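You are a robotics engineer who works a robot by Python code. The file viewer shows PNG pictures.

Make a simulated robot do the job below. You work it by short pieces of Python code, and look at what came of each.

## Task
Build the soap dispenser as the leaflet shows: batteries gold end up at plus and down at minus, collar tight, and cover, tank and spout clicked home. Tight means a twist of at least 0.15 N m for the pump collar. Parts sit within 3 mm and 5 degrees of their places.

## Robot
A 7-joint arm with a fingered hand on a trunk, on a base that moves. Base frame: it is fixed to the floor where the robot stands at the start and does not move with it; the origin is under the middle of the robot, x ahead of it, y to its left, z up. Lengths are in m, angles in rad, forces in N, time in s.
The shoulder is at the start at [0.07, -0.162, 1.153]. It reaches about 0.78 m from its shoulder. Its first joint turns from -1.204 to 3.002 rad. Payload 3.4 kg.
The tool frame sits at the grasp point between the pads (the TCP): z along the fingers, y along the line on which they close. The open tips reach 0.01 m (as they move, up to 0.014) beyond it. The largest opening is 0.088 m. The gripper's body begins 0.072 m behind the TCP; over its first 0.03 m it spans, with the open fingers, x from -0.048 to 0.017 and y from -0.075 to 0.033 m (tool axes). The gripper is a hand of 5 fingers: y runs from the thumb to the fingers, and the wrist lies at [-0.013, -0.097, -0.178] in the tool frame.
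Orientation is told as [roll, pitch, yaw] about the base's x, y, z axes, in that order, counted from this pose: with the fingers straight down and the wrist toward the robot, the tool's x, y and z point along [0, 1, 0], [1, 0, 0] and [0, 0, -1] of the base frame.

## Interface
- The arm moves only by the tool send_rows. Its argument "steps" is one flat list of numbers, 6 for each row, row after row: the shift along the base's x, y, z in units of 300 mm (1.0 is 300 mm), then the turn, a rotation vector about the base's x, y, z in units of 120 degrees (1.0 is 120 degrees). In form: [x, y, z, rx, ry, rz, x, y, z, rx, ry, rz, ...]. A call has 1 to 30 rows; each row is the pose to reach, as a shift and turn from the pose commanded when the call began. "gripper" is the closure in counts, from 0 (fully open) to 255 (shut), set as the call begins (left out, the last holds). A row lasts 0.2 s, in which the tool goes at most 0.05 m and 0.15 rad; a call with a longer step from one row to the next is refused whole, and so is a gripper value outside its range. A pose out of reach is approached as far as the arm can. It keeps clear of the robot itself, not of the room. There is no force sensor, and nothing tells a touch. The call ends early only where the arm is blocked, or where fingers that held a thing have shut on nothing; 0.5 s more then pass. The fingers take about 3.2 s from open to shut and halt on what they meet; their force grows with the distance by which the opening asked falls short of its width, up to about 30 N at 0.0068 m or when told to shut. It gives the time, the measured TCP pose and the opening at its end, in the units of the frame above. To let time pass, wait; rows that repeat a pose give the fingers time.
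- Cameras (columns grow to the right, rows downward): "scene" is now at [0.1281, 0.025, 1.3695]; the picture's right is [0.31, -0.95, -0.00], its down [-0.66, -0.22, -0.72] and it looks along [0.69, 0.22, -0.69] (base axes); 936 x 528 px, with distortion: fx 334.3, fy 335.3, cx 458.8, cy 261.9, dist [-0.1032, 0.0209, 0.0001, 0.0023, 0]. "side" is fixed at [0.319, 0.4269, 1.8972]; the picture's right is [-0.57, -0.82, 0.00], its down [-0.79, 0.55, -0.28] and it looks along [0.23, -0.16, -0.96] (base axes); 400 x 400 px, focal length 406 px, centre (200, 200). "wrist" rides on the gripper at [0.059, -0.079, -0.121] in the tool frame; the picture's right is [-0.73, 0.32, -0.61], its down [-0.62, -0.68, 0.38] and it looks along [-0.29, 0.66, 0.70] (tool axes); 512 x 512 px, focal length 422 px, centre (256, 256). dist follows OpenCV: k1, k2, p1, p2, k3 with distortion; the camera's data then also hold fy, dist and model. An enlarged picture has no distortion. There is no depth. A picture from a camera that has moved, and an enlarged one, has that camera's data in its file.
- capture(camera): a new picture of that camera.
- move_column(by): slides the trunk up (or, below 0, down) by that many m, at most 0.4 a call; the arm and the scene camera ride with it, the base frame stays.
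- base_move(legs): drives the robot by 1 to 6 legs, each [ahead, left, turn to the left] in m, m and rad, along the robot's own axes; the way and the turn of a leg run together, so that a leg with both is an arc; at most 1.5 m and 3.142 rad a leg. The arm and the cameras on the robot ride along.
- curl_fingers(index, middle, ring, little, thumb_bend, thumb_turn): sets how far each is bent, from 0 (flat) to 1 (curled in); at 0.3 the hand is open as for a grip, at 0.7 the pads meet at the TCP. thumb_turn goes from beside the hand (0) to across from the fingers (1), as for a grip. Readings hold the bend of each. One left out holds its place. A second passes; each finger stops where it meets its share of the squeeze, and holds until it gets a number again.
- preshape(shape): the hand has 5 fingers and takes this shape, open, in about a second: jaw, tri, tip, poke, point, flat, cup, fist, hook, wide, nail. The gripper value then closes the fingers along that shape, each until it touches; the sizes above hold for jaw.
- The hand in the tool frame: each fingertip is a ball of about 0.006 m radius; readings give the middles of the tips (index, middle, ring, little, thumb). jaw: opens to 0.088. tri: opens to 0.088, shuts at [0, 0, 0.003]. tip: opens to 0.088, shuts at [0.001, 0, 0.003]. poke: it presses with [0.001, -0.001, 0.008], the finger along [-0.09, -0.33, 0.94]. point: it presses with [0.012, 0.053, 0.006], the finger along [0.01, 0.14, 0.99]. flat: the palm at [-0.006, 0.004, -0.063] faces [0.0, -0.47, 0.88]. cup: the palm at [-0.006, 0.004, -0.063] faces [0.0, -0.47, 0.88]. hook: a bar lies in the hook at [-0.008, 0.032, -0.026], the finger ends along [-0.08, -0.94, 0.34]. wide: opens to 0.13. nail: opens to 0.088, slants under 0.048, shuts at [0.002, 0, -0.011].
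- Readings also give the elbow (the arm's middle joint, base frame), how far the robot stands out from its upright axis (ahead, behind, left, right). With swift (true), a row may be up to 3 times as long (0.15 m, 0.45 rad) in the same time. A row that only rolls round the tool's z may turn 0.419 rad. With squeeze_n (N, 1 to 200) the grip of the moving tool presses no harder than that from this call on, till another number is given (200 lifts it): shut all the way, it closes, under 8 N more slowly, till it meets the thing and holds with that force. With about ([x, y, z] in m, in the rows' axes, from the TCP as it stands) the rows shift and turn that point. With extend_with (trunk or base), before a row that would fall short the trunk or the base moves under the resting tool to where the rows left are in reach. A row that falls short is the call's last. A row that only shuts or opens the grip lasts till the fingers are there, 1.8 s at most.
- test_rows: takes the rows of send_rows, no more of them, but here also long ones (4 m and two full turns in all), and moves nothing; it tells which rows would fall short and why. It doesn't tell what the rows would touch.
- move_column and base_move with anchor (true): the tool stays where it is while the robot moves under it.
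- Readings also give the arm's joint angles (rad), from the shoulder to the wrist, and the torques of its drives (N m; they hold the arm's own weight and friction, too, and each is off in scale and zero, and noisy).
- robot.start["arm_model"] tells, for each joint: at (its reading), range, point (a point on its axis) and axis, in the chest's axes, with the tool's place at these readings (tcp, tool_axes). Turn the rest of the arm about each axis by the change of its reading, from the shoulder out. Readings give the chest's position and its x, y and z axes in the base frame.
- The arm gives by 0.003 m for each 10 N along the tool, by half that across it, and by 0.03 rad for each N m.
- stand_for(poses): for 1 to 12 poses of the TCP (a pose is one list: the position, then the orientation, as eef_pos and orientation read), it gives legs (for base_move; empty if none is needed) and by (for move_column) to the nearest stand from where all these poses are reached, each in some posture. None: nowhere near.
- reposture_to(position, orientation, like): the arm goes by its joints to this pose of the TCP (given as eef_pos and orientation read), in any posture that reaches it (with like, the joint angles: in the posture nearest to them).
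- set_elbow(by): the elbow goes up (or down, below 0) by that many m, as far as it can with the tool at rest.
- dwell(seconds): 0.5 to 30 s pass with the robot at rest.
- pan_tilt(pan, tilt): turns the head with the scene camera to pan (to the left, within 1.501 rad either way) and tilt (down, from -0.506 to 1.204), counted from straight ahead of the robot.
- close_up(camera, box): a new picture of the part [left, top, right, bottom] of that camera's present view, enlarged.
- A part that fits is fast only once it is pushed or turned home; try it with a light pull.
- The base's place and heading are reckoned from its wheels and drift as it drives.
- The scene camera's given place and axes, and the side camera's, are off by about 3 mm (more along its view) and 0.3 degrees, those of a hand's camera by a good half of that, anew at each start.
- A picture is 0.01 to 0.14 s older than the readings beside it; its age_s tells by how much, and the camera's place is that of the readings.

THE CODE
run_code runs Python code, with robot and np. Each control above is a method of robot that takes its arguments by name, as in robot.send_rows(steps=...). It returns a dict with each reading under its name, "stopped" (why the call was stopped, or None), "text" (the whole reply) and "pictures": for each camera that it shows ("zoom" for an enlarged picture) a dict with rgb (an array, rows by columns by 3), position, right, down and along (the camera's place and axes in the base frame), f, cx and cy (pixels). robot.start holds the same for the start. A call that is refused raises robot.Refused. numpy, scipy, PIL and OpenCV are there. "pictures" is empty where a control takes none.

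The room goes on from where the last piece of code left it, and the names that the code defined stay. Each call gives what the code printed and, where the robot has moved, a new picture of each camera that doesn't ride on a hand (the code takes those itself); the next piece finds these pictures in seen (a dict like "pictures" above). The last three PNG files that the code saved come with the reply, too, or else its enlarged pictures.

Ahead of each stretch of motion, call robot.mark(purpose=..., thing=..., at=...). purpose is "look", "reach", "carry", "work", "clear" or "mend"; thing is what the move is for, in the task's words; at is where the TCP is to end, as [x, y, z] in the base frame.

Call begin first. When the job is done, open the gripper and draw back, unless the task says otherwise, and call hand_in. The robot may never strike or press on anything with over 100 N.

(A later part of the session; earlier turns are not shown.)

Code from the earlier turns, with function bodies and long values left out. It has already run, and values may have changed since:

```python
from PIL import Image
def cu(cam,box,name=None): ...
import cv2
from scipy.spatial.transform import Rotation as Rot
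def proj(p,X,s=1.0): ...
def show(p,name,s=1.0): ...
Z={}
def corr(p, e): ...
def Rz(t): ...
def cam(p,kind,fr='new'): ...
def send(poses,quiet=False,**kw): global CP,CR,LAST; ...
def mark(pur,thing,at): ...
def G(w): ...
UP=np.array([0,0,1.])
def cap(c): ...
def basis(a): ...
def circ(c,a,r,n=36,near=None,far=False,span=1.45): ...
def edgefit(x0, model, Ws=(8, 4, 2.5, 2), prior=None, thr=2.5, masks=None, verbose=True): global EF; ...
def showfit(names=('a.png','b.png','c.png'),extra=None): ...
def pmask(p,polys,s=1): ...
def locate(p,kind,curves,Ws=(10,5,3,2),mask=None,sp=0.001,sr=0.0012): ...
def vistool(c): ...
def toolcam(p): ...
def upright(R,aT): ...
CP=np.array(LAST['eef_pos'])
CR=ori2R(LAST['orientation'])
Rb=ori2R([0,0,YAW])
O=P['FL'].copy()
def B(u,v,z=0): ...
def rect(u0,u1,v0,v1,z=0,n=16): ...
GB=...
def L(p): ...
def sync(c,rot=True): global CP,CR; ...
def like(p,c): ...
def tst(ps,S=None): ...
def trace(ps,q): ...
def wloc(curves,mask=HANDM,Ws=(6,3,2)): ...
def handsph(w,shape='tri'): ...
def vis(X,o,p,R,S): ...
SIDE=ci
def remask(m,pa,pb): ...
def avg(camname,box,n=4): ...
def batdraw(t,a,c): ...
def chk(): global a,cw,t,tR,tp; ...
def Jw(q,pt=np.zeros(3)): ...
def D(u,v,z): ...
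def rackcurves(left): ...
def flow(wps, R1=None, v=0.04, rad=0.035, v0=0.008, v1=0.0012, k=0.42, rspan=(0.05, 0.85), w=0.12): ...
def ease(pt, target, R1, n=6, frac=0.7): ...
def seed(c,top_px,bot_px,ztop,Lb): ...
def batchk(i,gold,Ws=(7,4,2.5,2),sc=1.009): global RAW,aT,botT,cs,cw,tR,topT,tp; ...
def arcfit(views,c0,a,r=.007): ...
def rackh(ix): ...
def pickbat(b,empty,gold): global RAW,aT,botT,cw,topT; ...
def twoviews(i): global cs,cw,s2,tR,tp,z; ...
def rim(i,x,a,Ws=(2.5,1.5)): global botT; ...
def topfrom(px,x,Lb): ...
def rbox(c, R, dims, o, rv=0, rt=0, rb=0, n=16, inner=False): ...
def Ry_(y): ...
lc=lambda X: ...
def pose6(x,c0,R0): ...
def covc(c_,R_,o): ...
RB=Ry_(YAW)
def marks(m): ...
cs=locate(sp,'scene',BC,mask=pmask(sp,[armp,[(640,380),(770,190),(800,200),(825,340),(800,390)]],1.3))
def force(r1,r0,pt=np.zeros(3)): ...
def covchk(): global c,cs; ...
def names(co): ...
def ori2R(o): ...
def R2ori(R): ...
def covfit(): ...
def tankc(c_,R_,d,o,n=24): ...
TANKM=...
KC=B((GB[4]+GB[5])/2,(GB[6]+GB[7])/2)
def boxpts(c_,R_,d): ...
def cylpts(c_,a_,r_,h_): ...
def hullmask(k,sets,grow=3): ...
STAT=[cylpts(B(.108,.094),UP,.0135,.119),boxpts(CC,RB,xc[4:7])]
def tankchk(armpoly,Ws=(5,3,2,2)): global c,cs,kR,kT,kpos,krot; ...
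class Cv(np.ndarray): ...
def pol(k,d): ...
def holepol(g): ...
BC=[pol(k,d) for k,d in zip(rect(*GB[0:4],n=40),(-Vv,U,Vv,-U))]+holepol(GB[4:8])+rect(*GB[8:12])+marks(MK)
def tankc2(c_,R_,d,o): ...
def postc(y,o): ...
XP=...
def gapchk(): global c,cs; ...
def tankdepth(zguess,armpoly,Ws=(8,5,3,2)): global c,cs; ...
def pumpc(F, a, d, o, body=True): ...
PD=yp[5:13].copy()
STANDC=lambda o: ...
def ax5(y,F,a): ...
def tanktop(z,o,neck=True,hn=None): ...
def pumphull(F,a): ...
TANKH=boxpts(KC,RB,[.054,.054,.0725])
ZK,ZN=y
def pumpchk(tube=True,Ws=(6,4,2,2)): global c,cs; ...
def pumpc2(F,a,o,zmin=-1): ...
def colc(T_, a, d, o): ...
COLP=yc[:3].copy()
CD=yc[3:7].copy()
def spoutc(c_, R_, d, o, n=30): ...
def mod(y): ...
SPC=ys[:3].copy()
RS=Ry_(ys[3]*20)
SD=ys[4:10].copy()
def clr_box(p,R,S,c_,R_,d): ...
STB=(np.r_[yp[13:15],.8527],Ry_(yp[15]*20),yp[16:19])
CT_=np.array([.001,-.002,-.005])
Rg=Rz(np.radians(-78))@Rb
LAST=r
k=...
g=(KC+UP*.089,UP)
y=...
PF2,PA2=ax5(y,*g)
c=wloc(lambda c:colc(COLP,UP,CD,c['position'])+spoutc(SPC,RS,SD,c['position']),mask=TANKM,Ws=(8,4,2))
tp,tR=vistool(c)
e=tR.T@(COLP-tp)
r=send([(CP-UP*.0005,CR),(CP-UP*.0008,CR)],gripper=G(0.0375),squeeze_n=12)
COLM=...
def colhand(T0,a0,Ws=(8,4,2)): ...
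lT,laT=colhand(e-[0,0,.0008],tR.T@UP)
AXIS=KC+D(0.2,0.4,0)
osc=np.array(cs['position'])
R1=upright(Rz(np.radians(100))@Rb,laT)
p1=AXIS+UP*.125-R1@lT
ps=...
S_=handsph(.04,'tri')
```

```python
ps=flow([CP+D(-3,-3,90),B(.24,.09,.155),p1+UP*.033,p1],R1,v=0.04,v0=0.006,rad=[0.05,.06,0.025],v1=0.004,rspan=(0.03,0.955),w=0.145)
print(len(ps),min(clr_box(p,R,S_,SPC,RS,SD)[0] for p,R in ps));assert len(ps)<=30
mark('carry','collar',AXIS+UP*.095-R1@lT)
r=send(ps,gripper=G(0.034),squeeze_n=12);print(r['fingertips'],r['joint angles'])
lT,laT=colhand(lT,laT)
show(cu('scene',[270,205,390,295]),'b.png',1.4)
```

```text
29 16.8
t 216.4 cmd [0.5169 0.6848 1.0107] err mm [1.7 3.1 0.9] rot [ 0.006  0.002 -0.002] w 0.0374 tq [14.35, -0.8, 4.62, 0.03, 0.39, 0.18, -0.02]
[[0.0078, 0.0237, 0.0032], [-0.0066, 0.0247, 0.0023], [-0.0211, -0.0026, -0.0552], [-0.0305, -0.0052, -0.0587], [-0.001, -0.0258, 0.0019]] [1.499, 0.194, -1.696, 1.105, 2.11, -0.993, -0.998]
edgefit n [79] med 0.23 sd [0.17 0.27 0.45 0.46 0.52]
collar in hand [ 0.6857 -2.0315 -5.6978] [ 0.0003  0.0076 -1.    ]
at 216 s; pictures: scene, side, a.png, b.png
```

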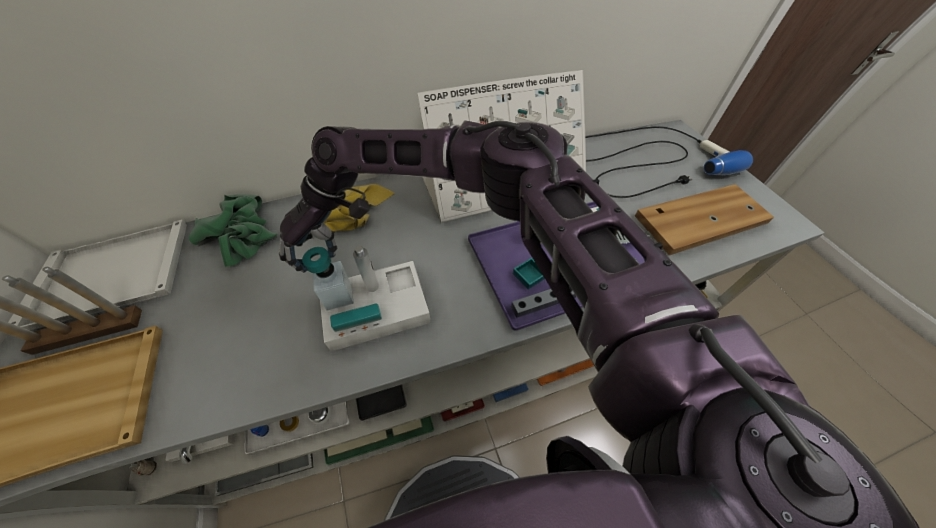

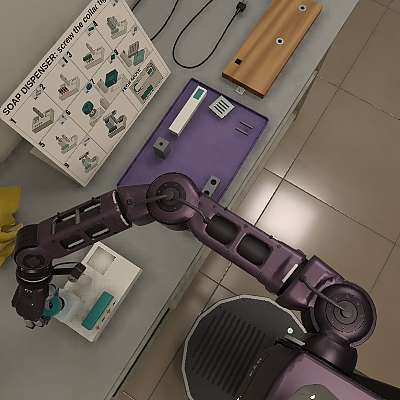

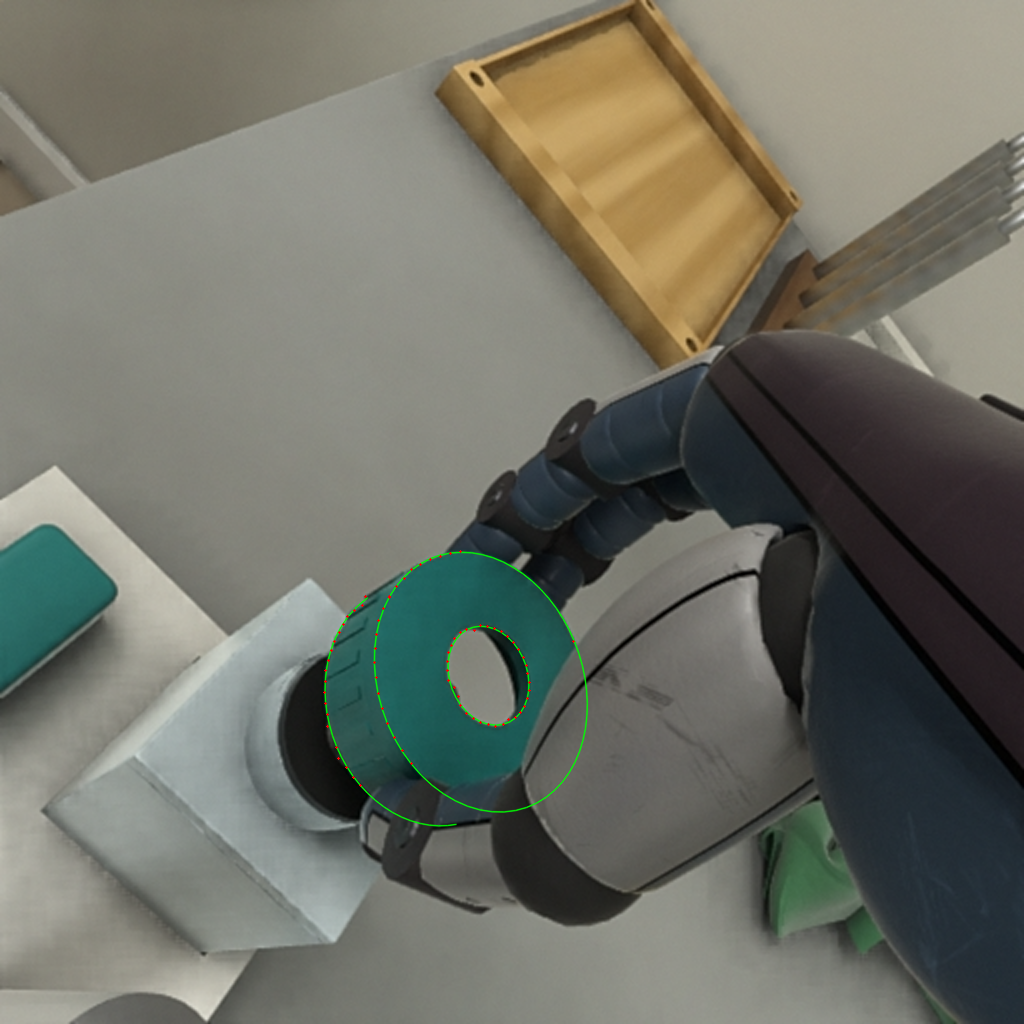

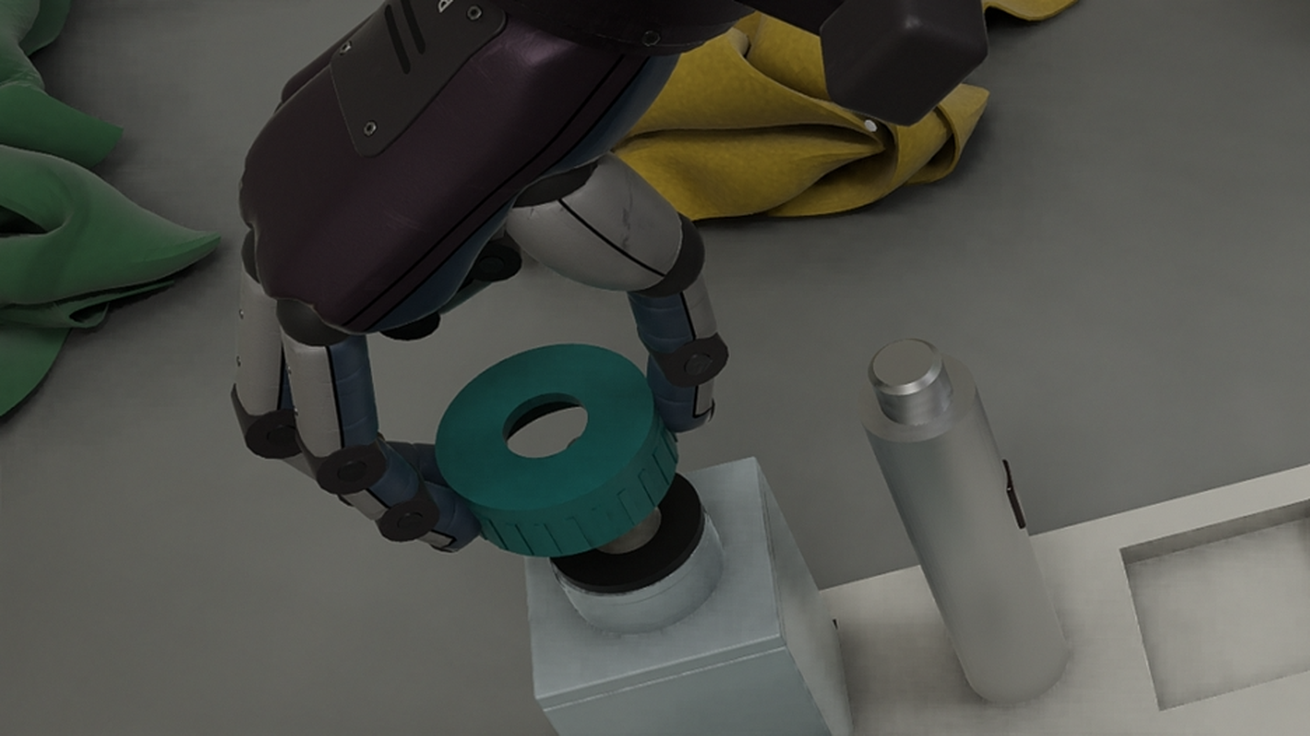

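```python
CBOX=[280,220,390,305]
def handmask(k,tp,tR,w,shape='tri',grow=4):
    return hullmask(k,[cylpts(tp+tR@q[:3]-UP*q[3]*.7,UP,q[3],q[3]*1.4) for q in handsph(w,shape)],grow)
def colchk(Ws=(6,4,2,2),useside=True,usescene=True,flange=True):
    global c,cs,colT,colA
    w=cap('wrist');c_=cam(w,'wrist');tp,tR=vistool(c_);g=(tp+tR@lT,tR@laT);hm=pmask(w,COLM,2)
    ch=lambda g:[cylpts(g[0]-g[1]*.017,g[1],.0232,.017)]
    st=lambda k:tanktop(ZK,k['position'],neck=False)+([pol(circ(PF2-UP*.003,UP,PD[0],60,near=k['position']),UP)] if flange else [])
    bm=hullmask(c_,[TANKH]+STAT,2);bc=[]
    for q in BC[:4]:
        uv=np.clip(proj(c_,np.asarray(q)).astype(int),0,511);ok=~bm[uv[:,1],uv[:,0]]&((np.asarray(q)-c_['position'])@c_['along']>.05)
        if ok.sum()>3: bc.append(pol(q[ok],q.dark))
    c=locate(w,'wrist',st(c_)+bc,mask=hm|hullmask(c_,ch(g),4),Ws=(6,3,2))
    tp,tR=vistool(c);g=(tp+tR@lT,tR@laT);print('pred',L(g[0])-L(KC),RB.T@g[1],'vis-cmd',RB.T@(tp-CP)*1000)
    vs=[c];ms=[hm]
    if usescene:
        s_=avg('scene',CBOX,2);k=cam(s_,'scene');am=handmask(k,tp,tR,.04)
        cs=locate(s_,'scene',st(k)+postc(XP,k['position']),mask=am|hullmask(k,ch(g),8),Ws=(6,3,2));vs.append(cs);ms.append(am)
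    if useside:
        k=like(avg('side',[20,268,90,338],2),SIDE);am=handmask(k,tp,tR,.04)
        x=edgefit(np.zeros(3),lambda x:[(corr(k,np.r_[x,0,0,0]),st(k))],Ws=(4,2),prior=lambda x:x/.0005,masks=[am|hullmask(k,ch(g),5)],verbose=False);vs.append(corr(k,np.r_[x,0,0,0]));ms.append(am)
    y=edgefit(np.zeros(5),lambda y:[(k,colc(*ax5(y,*g),CD,k['position'])) for k in vs],Ws=Ws,prior=lambda y:y/0.001,masks=ms,thr=1.2)
    showfit()
    colT,colA=ax5(y,*g);print('fit',L(colT)-L(KC),RB.T@colA)
    return tR.T@(colT-tp),tR.T@colA
l1,a1=colchk();print(l1*1000,a1)
```

```text
edgefit n [102] med 0.02 sd [0.23 0.26 0.33 1.09 1.   1.07]
 loc wrist [ 0.5 -0.9  1.3  0.5  0.3  0.1]
pred [ -4.1963   2.1963 125.5833] [ 0.0024 -0.0044  1.    ] vis-cmd [-4.4988  1.9745 -0.0134]
edgefit n [202] med 0.23 sd [0.47 0.54 0.45 0.88 0.77 0.81]
 loc scene [-0.1  0.3 -0.1  0.1  0.   0.5]
edgefit n [76, 105, 70] med 0.24 sd [0.06 0.07 0.1  0.2  0.21]
fit [ -4.4219   2.3663 125.3443] [ 0.0058 -0.0066  1.    ]
[ 0.4806 -1.8408 -5.4561] [ 0.003   0.0047 -1.    ]
at 216 s; pictures: a.png, b.png, c.png
```

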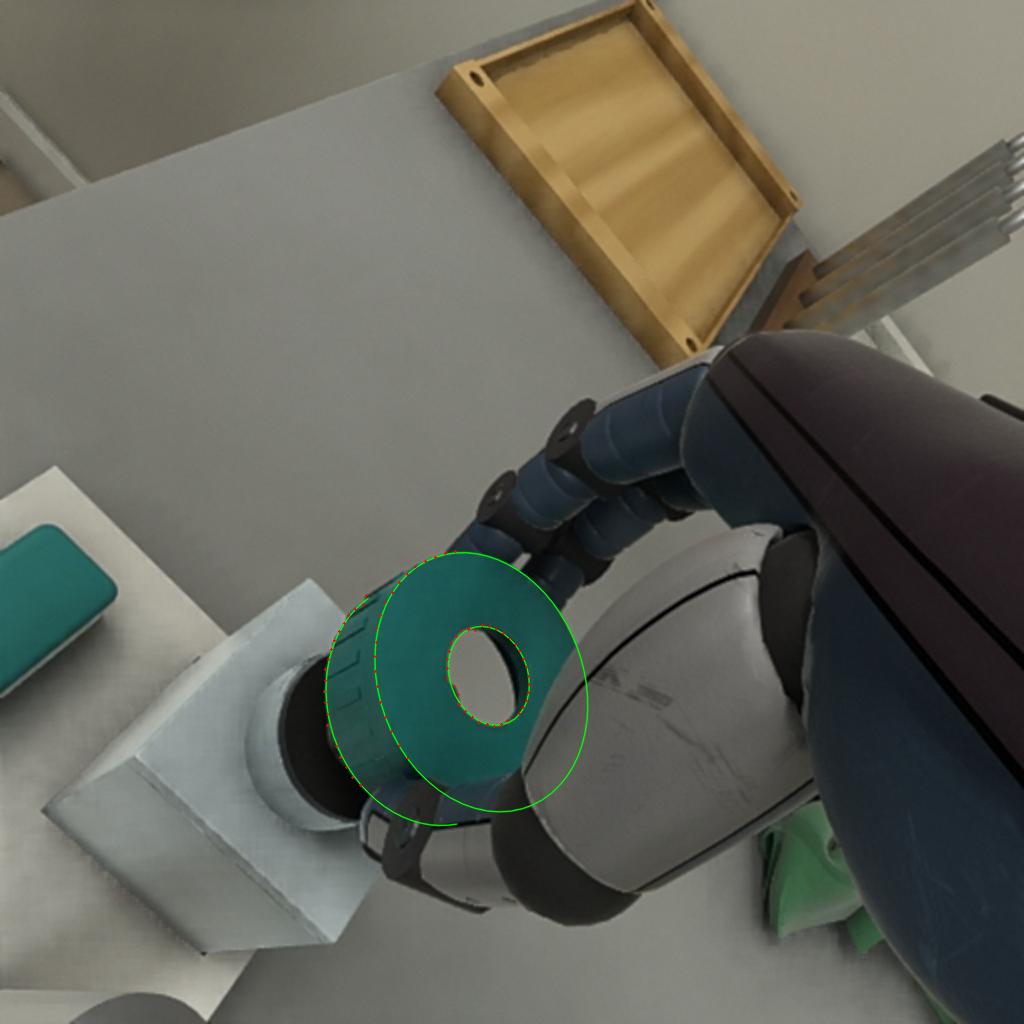

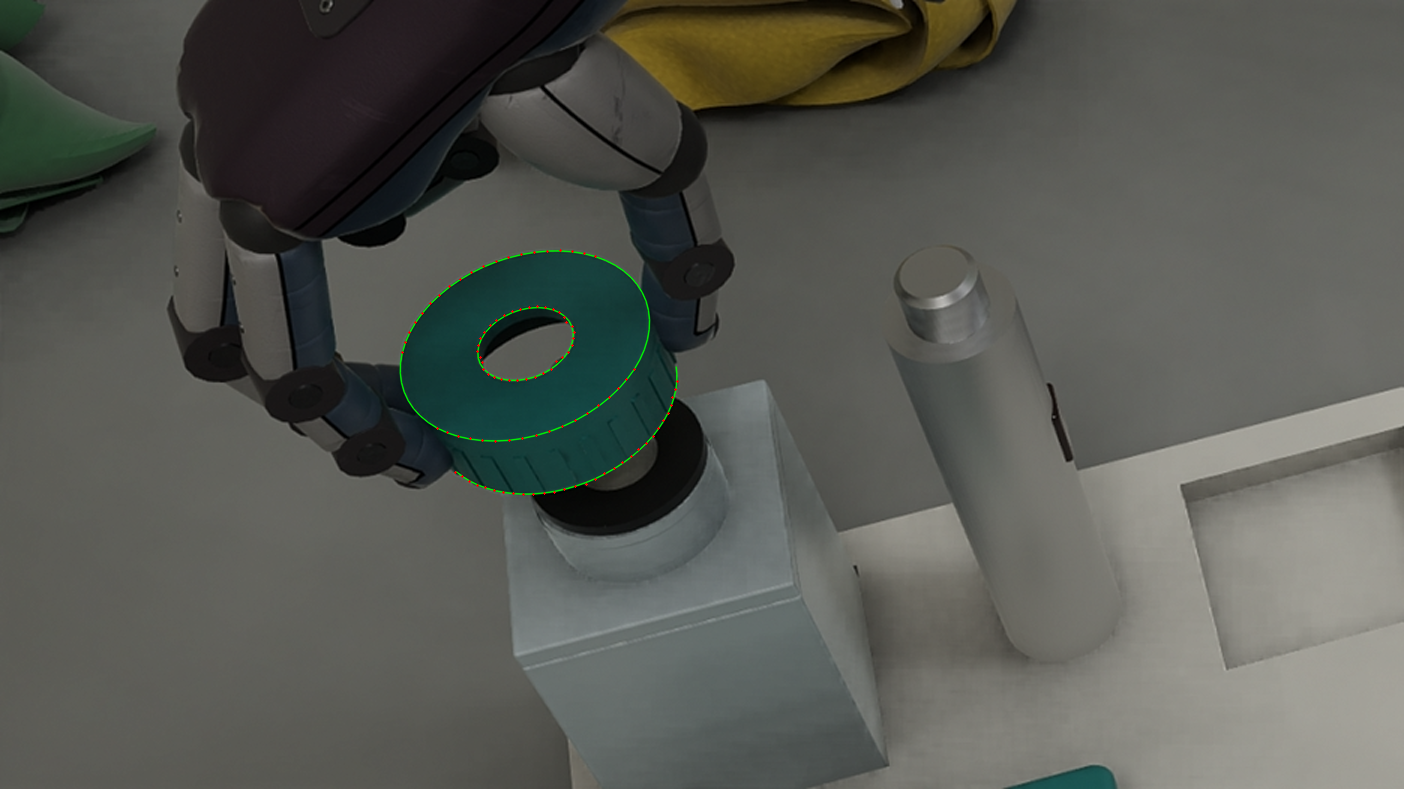

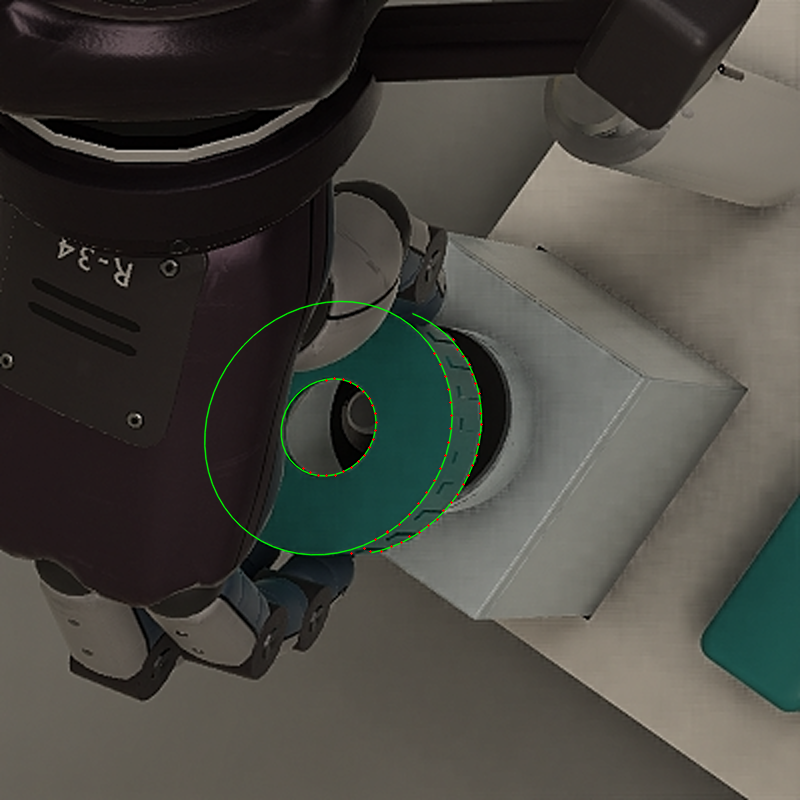

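```python
lT,laT=l1,a1;sync(c);AXIS=KC+D(0.3,0.55,0)
p0=CP+CR@lT;Rt=upright(CR,laT);rv=Rot.from_matrix(Rt@CR.T).as_rotvec();ps=[]
for sl,zz in [(.3,124.8),(.62,123.5),(.85,121),(.95,118),(.97,115.3),(.97,113.7),(.97,113)]:
    R_=Rot.from_rotvec(rv*sl).as_matrix()@CR;p_=p0+(AXIS-p0)*sl;p_[2]=O[2]+zz/1000;ps.append((p_-R_@lT,R_))
r=send(ps)
l1,a1=colchk(flange=False);print(l1*1000,a1)
```

```text
sync mm [ 0.   4.9 -0. ] [ 0.0057  0.0022 -0.0017]
t 218.2 cmd [0.5171 0.6847 0.9983] err mm [ 1.1 -3.8  0.6] rot [-0.011 -0.002 -0.   ] w 0.0373 tq [15.28, 0.1, 4.06, 0.27, 0.25, 0.32, 0.02]
edgefit n [72] med 0.02 sd [0.3  0.28 0.32 1.13 1.11 1.13]
 loc wrist [ 0.3 -1.   1.6  0.3  0.3 -0.1]
pred [  0.4438   0.4858 113.4734] [-0.0082  0.0008  1.    ] vis-cmd [ 0.3308 -0.1261  0.4575]
edgefit n [154] med 0.2 sd [0.47 0.57 0.49 0.92 0.78 1.01]
 loc scene [-0.1  0.3 -0.1 -0.   0.   0.1]
edgefit n [79, 105, 70] med 0.24 sd [0.06 0.07 0.11 0.21 0.22]
fit [  0.4373   0.1286 113.1204] [-0.0057 -0.0002  1.    ]
[ 0.8295 -1.7715 -5.1016] [ 0.0044  0.0024 -1.    ]
at 218 s; pictures: scene, side, a.png, b.png, c.png
```

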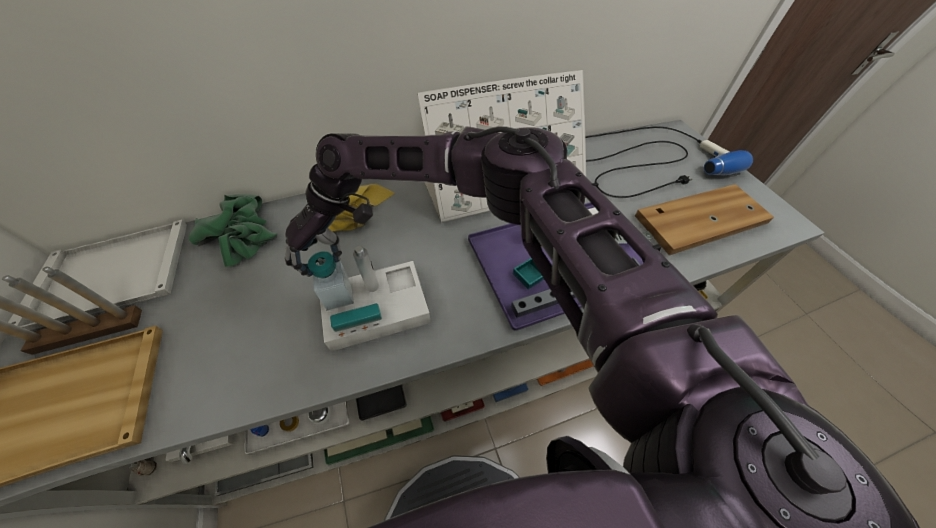

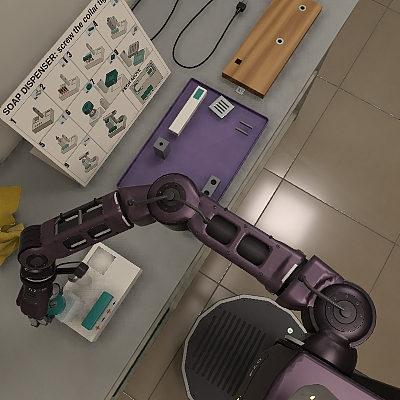

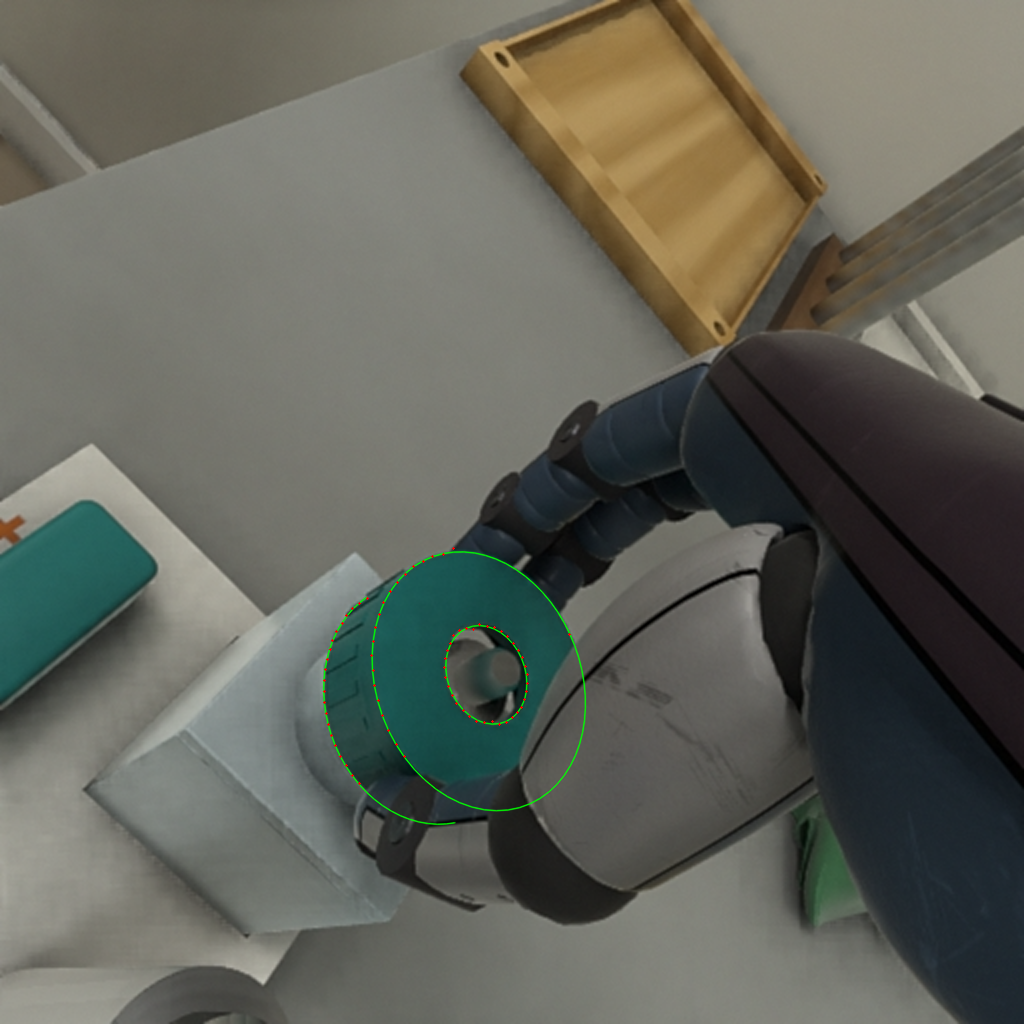

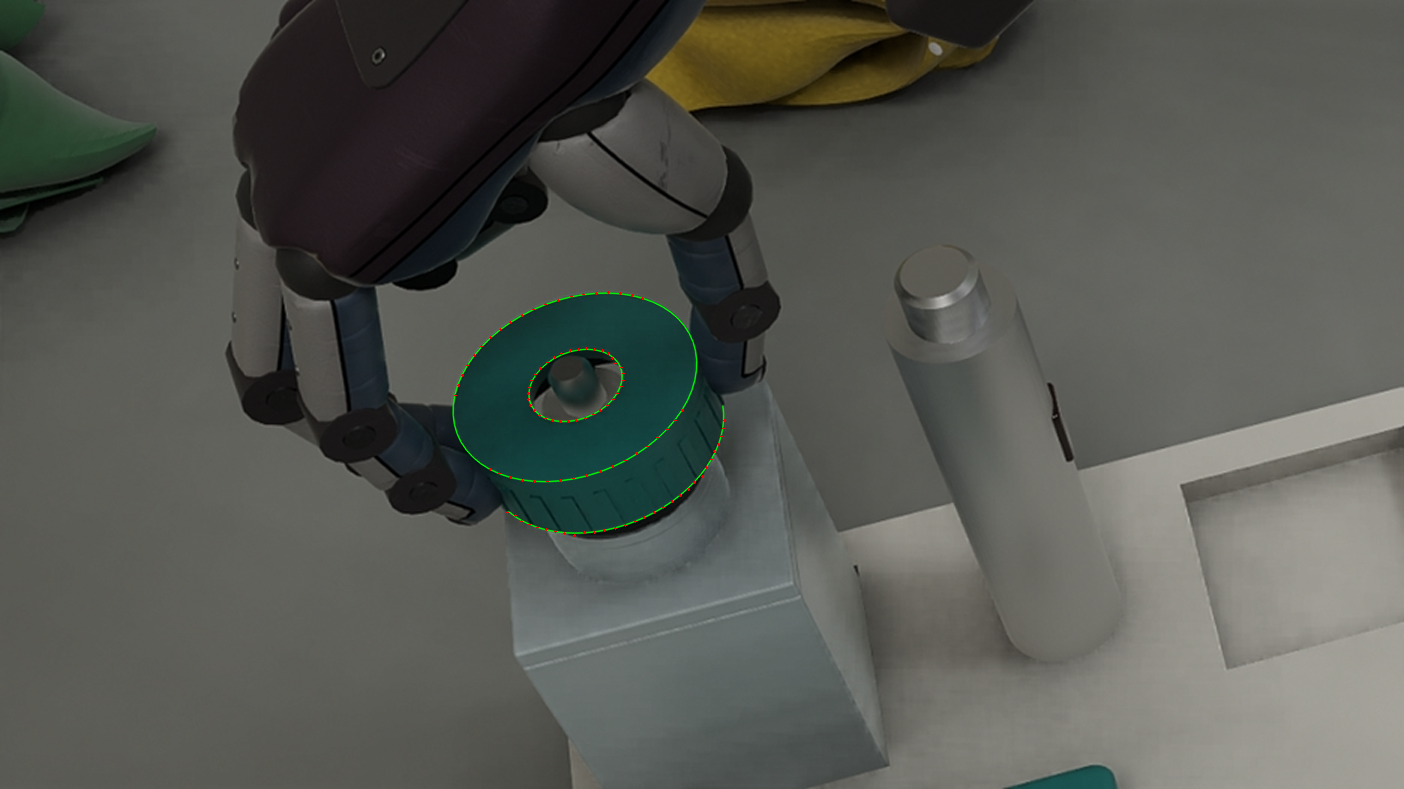

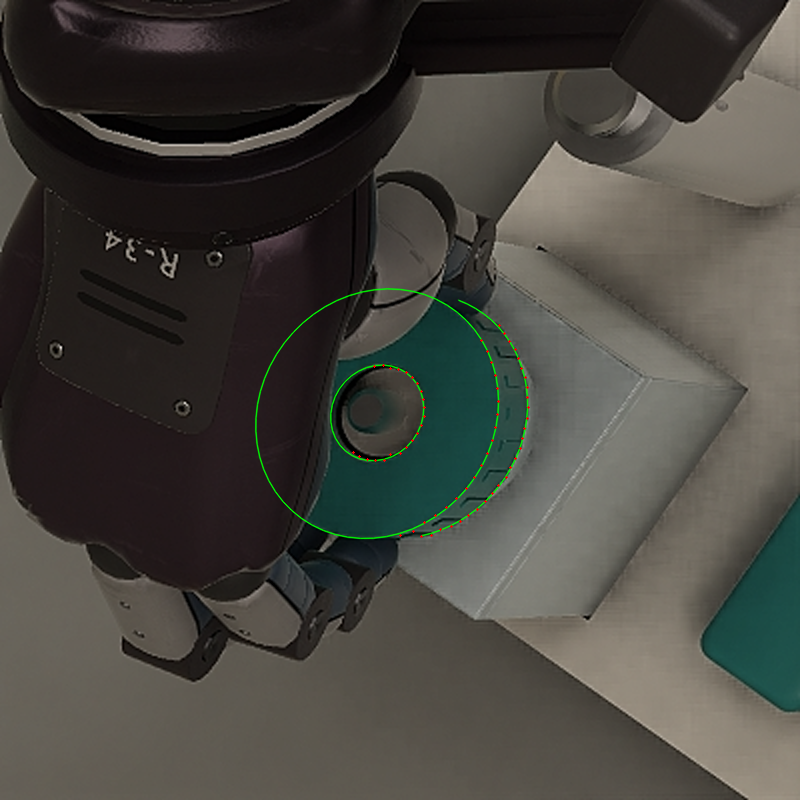

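```python
lT,laT=(l1+lT)/2,(a1+laT)/2;sync(c);rfree=LAST
r=send([(CP+D(-.05*s,0.25*s,-d),CR) for s,d in [(.5,.7),(1,1.8),(1,3.2),(1,4.8),(1,6.2)]]);f_=force(r,rfree);print(f_)
l1,a1=colchk(flange=False,useside=False);print(l1*1000,a1)
if f_[2]<3 and L(colT)[2]<108.5:
    dv=L(AXIS)-L(colT);print(dv)
    r=send([(CP+D((dv[0]-.2)*.6*s,(dv[1]-.3)*.6*s,-d),CR) for s,d in [(.5,1),(1,3),(1,5.5),(1,8),(1,10),(1,11)]]);f_=force(r,rfree);print(f_)
    l1,a1=colchk(flange=False,useside=False);print(l1*1000,a1)
```

```text
sync mm [ 0.  -0.4  0.5] [-0.008  -0.0024  0.0011]
t 219.4 cmd [0.5173 0.6845 0.9926] err mm [ 1.  -1.4  2.8] rot [-0.001  0.    -0.001] w 0.0369 tq [14.48, -0.01, 4.19, 0.45, 0.3, 0.33, 0.0]
[ 0.56  0.21  0.57  0.   -0.02 -0.03]
edgefit n [71] med 0.03 sd [0.29 0.27 0.31 1.14 1.12 1.13]
 loc wrist [ 1.6 -1.3  0.2  0.5  0.4  0.2]
pred [ -0.1773   0.5827 107.5084] [-0.0078 -0.0018  1.    ] vis-cmd [-0.5625  0.0416  0.4105]
edgefit n [155] med 0.22 sd [0.47 0.57 0.5  0.92 0.78 1.03]
 loc scene [-0.1  0.3 -0.3  0.  -0.1  0.2]
edgefit n [78, 101] med 0.23 sd [0.08 0.09 0.14 0.23 0.22]
fit [ -0.176    0.8166 107.5516] [-0.0233  0.0369  0.999 ]
[ 0.4249 -1.8474 -5.3226] [-0.0371  0.0122 -0.9992]
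[   0.476    -0.2666 -107.5516]
t 220.8 cmd [0.5171 0.6842 0.9816] err mm [ 0.5 -1.1  2.6] rot [ 0.001  0.001 -0.002] w 0.0368 tq [12.53, 0.77, 2.52, 0.12, -0.32, 0.01, -0.01]
[-0.94 -0.08  5.03 -0.02  0.03  0.02]
edgefit n [68] med 0.01 sd [0.28 0.26 0.31 1.14 1.12 1.13]
 loc wrist [ 1.2 -1.9  1.4  0.6  0.4  0. ]
pred [ 0.0102  0.0077 98.666 ] [-0.0049 -0.      1.    ] vis-cmd [-0.5559 -0.202   2.5731]
edgefit n [154] med 0.21 sd [0.48 0.57 0.49 0.92 0.79 1.04]
 loc scene [-0.1  0.3 -0.2  0.   0.1  0. ]
edgefit n [77, 102] med 0.23 sd [0.07 0.09 0.13 0.24 0.25]
fit [-0.0002  0.2208 98.9476] [-0.0021  0.0013  1.    ]
[ 0.4445 -1.8324 -5.5613] [ 0.0029  0.0006 -1.    ]
at 221 s; pictures: scene, side, a.png, b.png
```

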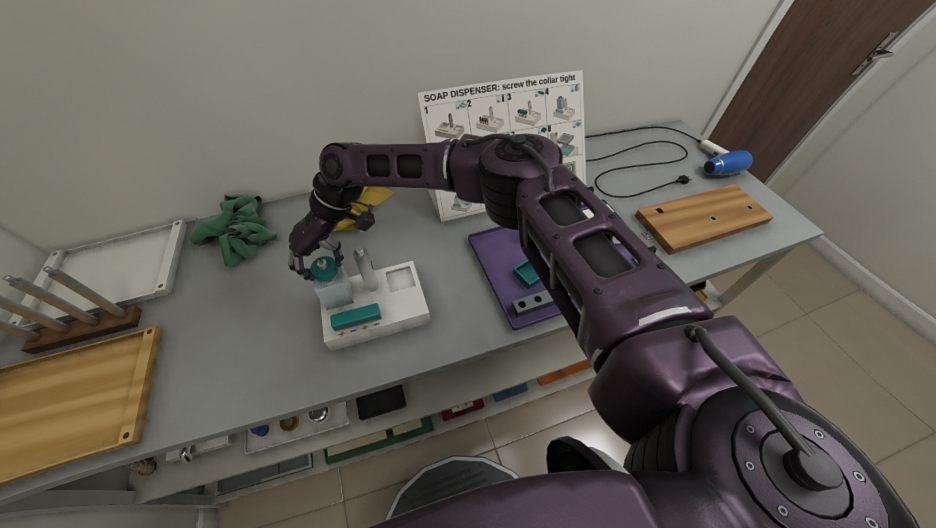

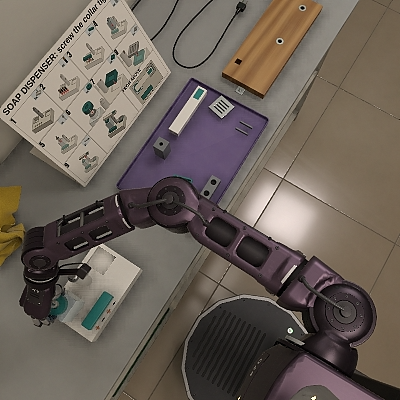

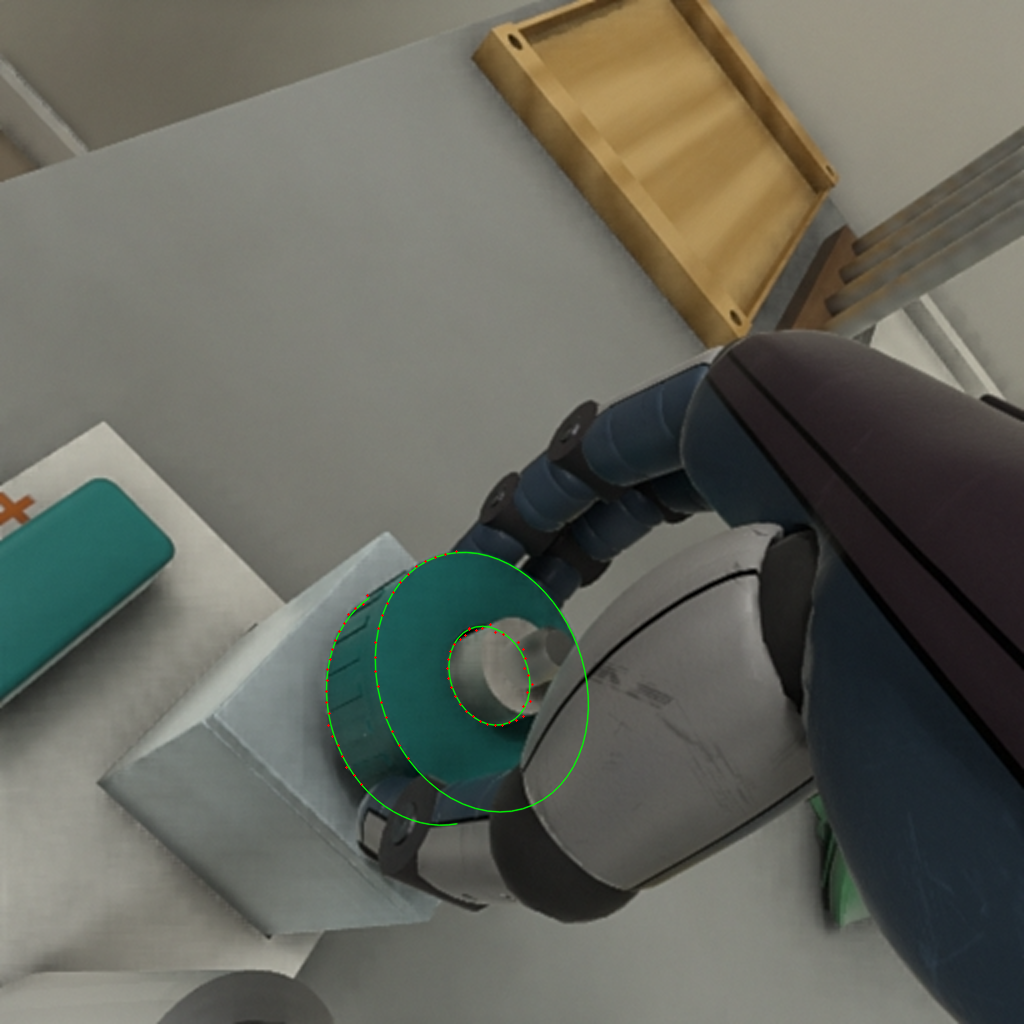

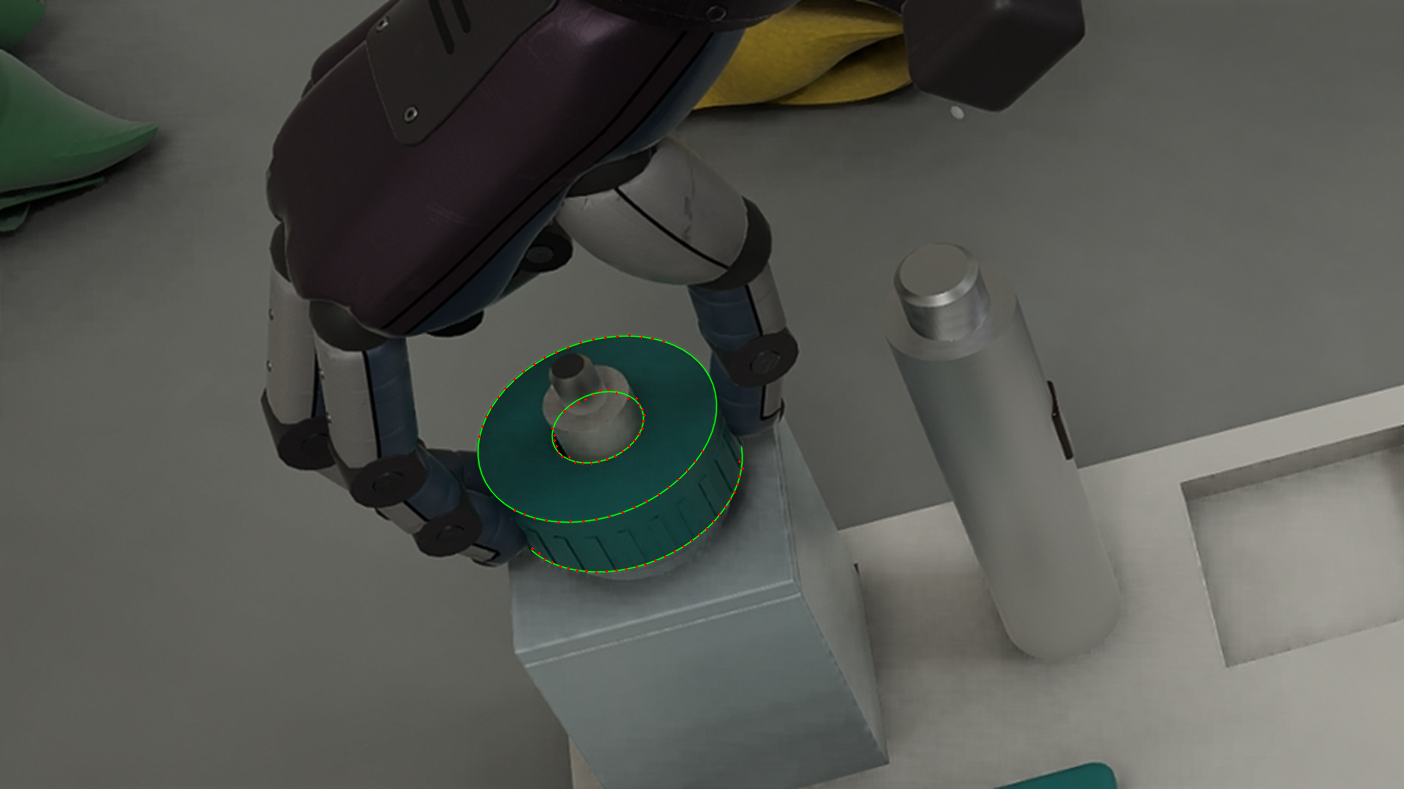

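```python
def yawrel(R): 
    y_=RB.T@R[:,1];return np.degrees(np.arctan2(-y_[0],y_[1]))
def turn(deg,dp=np.zeros(3),w=0.145,ramp=2,**kw):
    th=np.radians(deg);n=2
    while True:
        k=np.arange(n);sp_=np.minimum(1,np.minimum((k+0.9)/ramp,(n-k-0.1)/ramp));sp_/=sp_.sum()
        if sp_.max()*abs(th)<=w:break
        n+=1
    return [(CP+dp*s,Rz(th*s)@CR) for s in np.cumsum(sp_)]
def ribs(name=None):
    z=toolcam(avg('wrist',[150,265,300,415],2));a,e1,e2=basis(laT);e1=np.array([1.,0,0]);e1-=laT*(laT@e1);e2=np.cross(laT,e1)
    t=np.radians(np.arange(-10,110,.25));h=np.arange(0,17,.1)/1000
    X=lT+(np.outer(np.cos(t),e1)+np.outer(np.sin(t),e2))[None]*.0228-h[:,None,None]*laT
    uv=proj(z,X.reshape(-1,3)).reshape(len(h),len(t),2).astype(np.float32)-.5
    im=cv2.remap(z['rgb'],uv[...,0],uv[...,1],cv2.INTER_LINEAR).astype(float);im=np.clip(im*110/np.median(im[...,1]),0,255).astype(np.uint8)
    RIB.append(im);Image.fromarray(np.vstack(RIB[-4:])).resize((960,340*len(RIB[-4:]))).save(name or 'r.png')
RIB=[];ribs()
ps=turn(-140,-UP*.0006);print(yawrel(CR));tst(ps,handsph(.04,'tri'))
mark('work','collar',KC+UP*.0875)
r0=LAST;r=send(ps);print(r['fingertips'],r['joint angles'],yawrel(CR))
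l1,a1=colchk(flange=False,useside=False,usescene=False);print(l1*1000,a1);ribs()
show(cu('scene',CBOX),'b.png',1.3)
```

```text
99.96239063705116
19 every row is in reach [(120.5, 9), (79.3, 9), (15.8, 46)]
t 225.1 cmd [0.5171 0.6842 0.981 ] err mm [ 2.1 -1.5  2.9] rot [ 0.001  0.003 -0.   ] w 0.0371 tq [11.64, 0.41, 3.29, -1.23, -0.23, 0.33, 0.03]
[[0.008, 0.024, 0.0035], [-0.007, 0.025, 0.0033], [-0.0211, -0.0026, -0.0552], [-0.0305, -0.0052, -0.0587], [0.0001, -0.027, 0.0008]] [1.714, -0.188, -2.143, 1.267, 1.356, -1.417, 2.248] -40.03760936294887
edgefit n [107] med 0.23 sd [0.31 0.23 0.3  1.11 1.09 1.08]
 loc wrist [ 0.6 -0.3  0.3  0.5 -0.6  0. ]
pred [-0.1685  0.1068 98.2122] [0.0042 0.0076 1.    ] vis-cmd [2.7859 0.5262 2.7142]
edgefit n [71] med 0.21 sd [0.25 0.26 0.56 0.6  0.42]
fit [ 0.2512 -0.1801 98.1363] [0.0105 0.0082 0.9999]
[ 0.1491 -1.7546 -5.2043] [-0.0007  0.008  -1.    ]
at 225 s; pictures: scene, side, a.png, r.png, b.png
```

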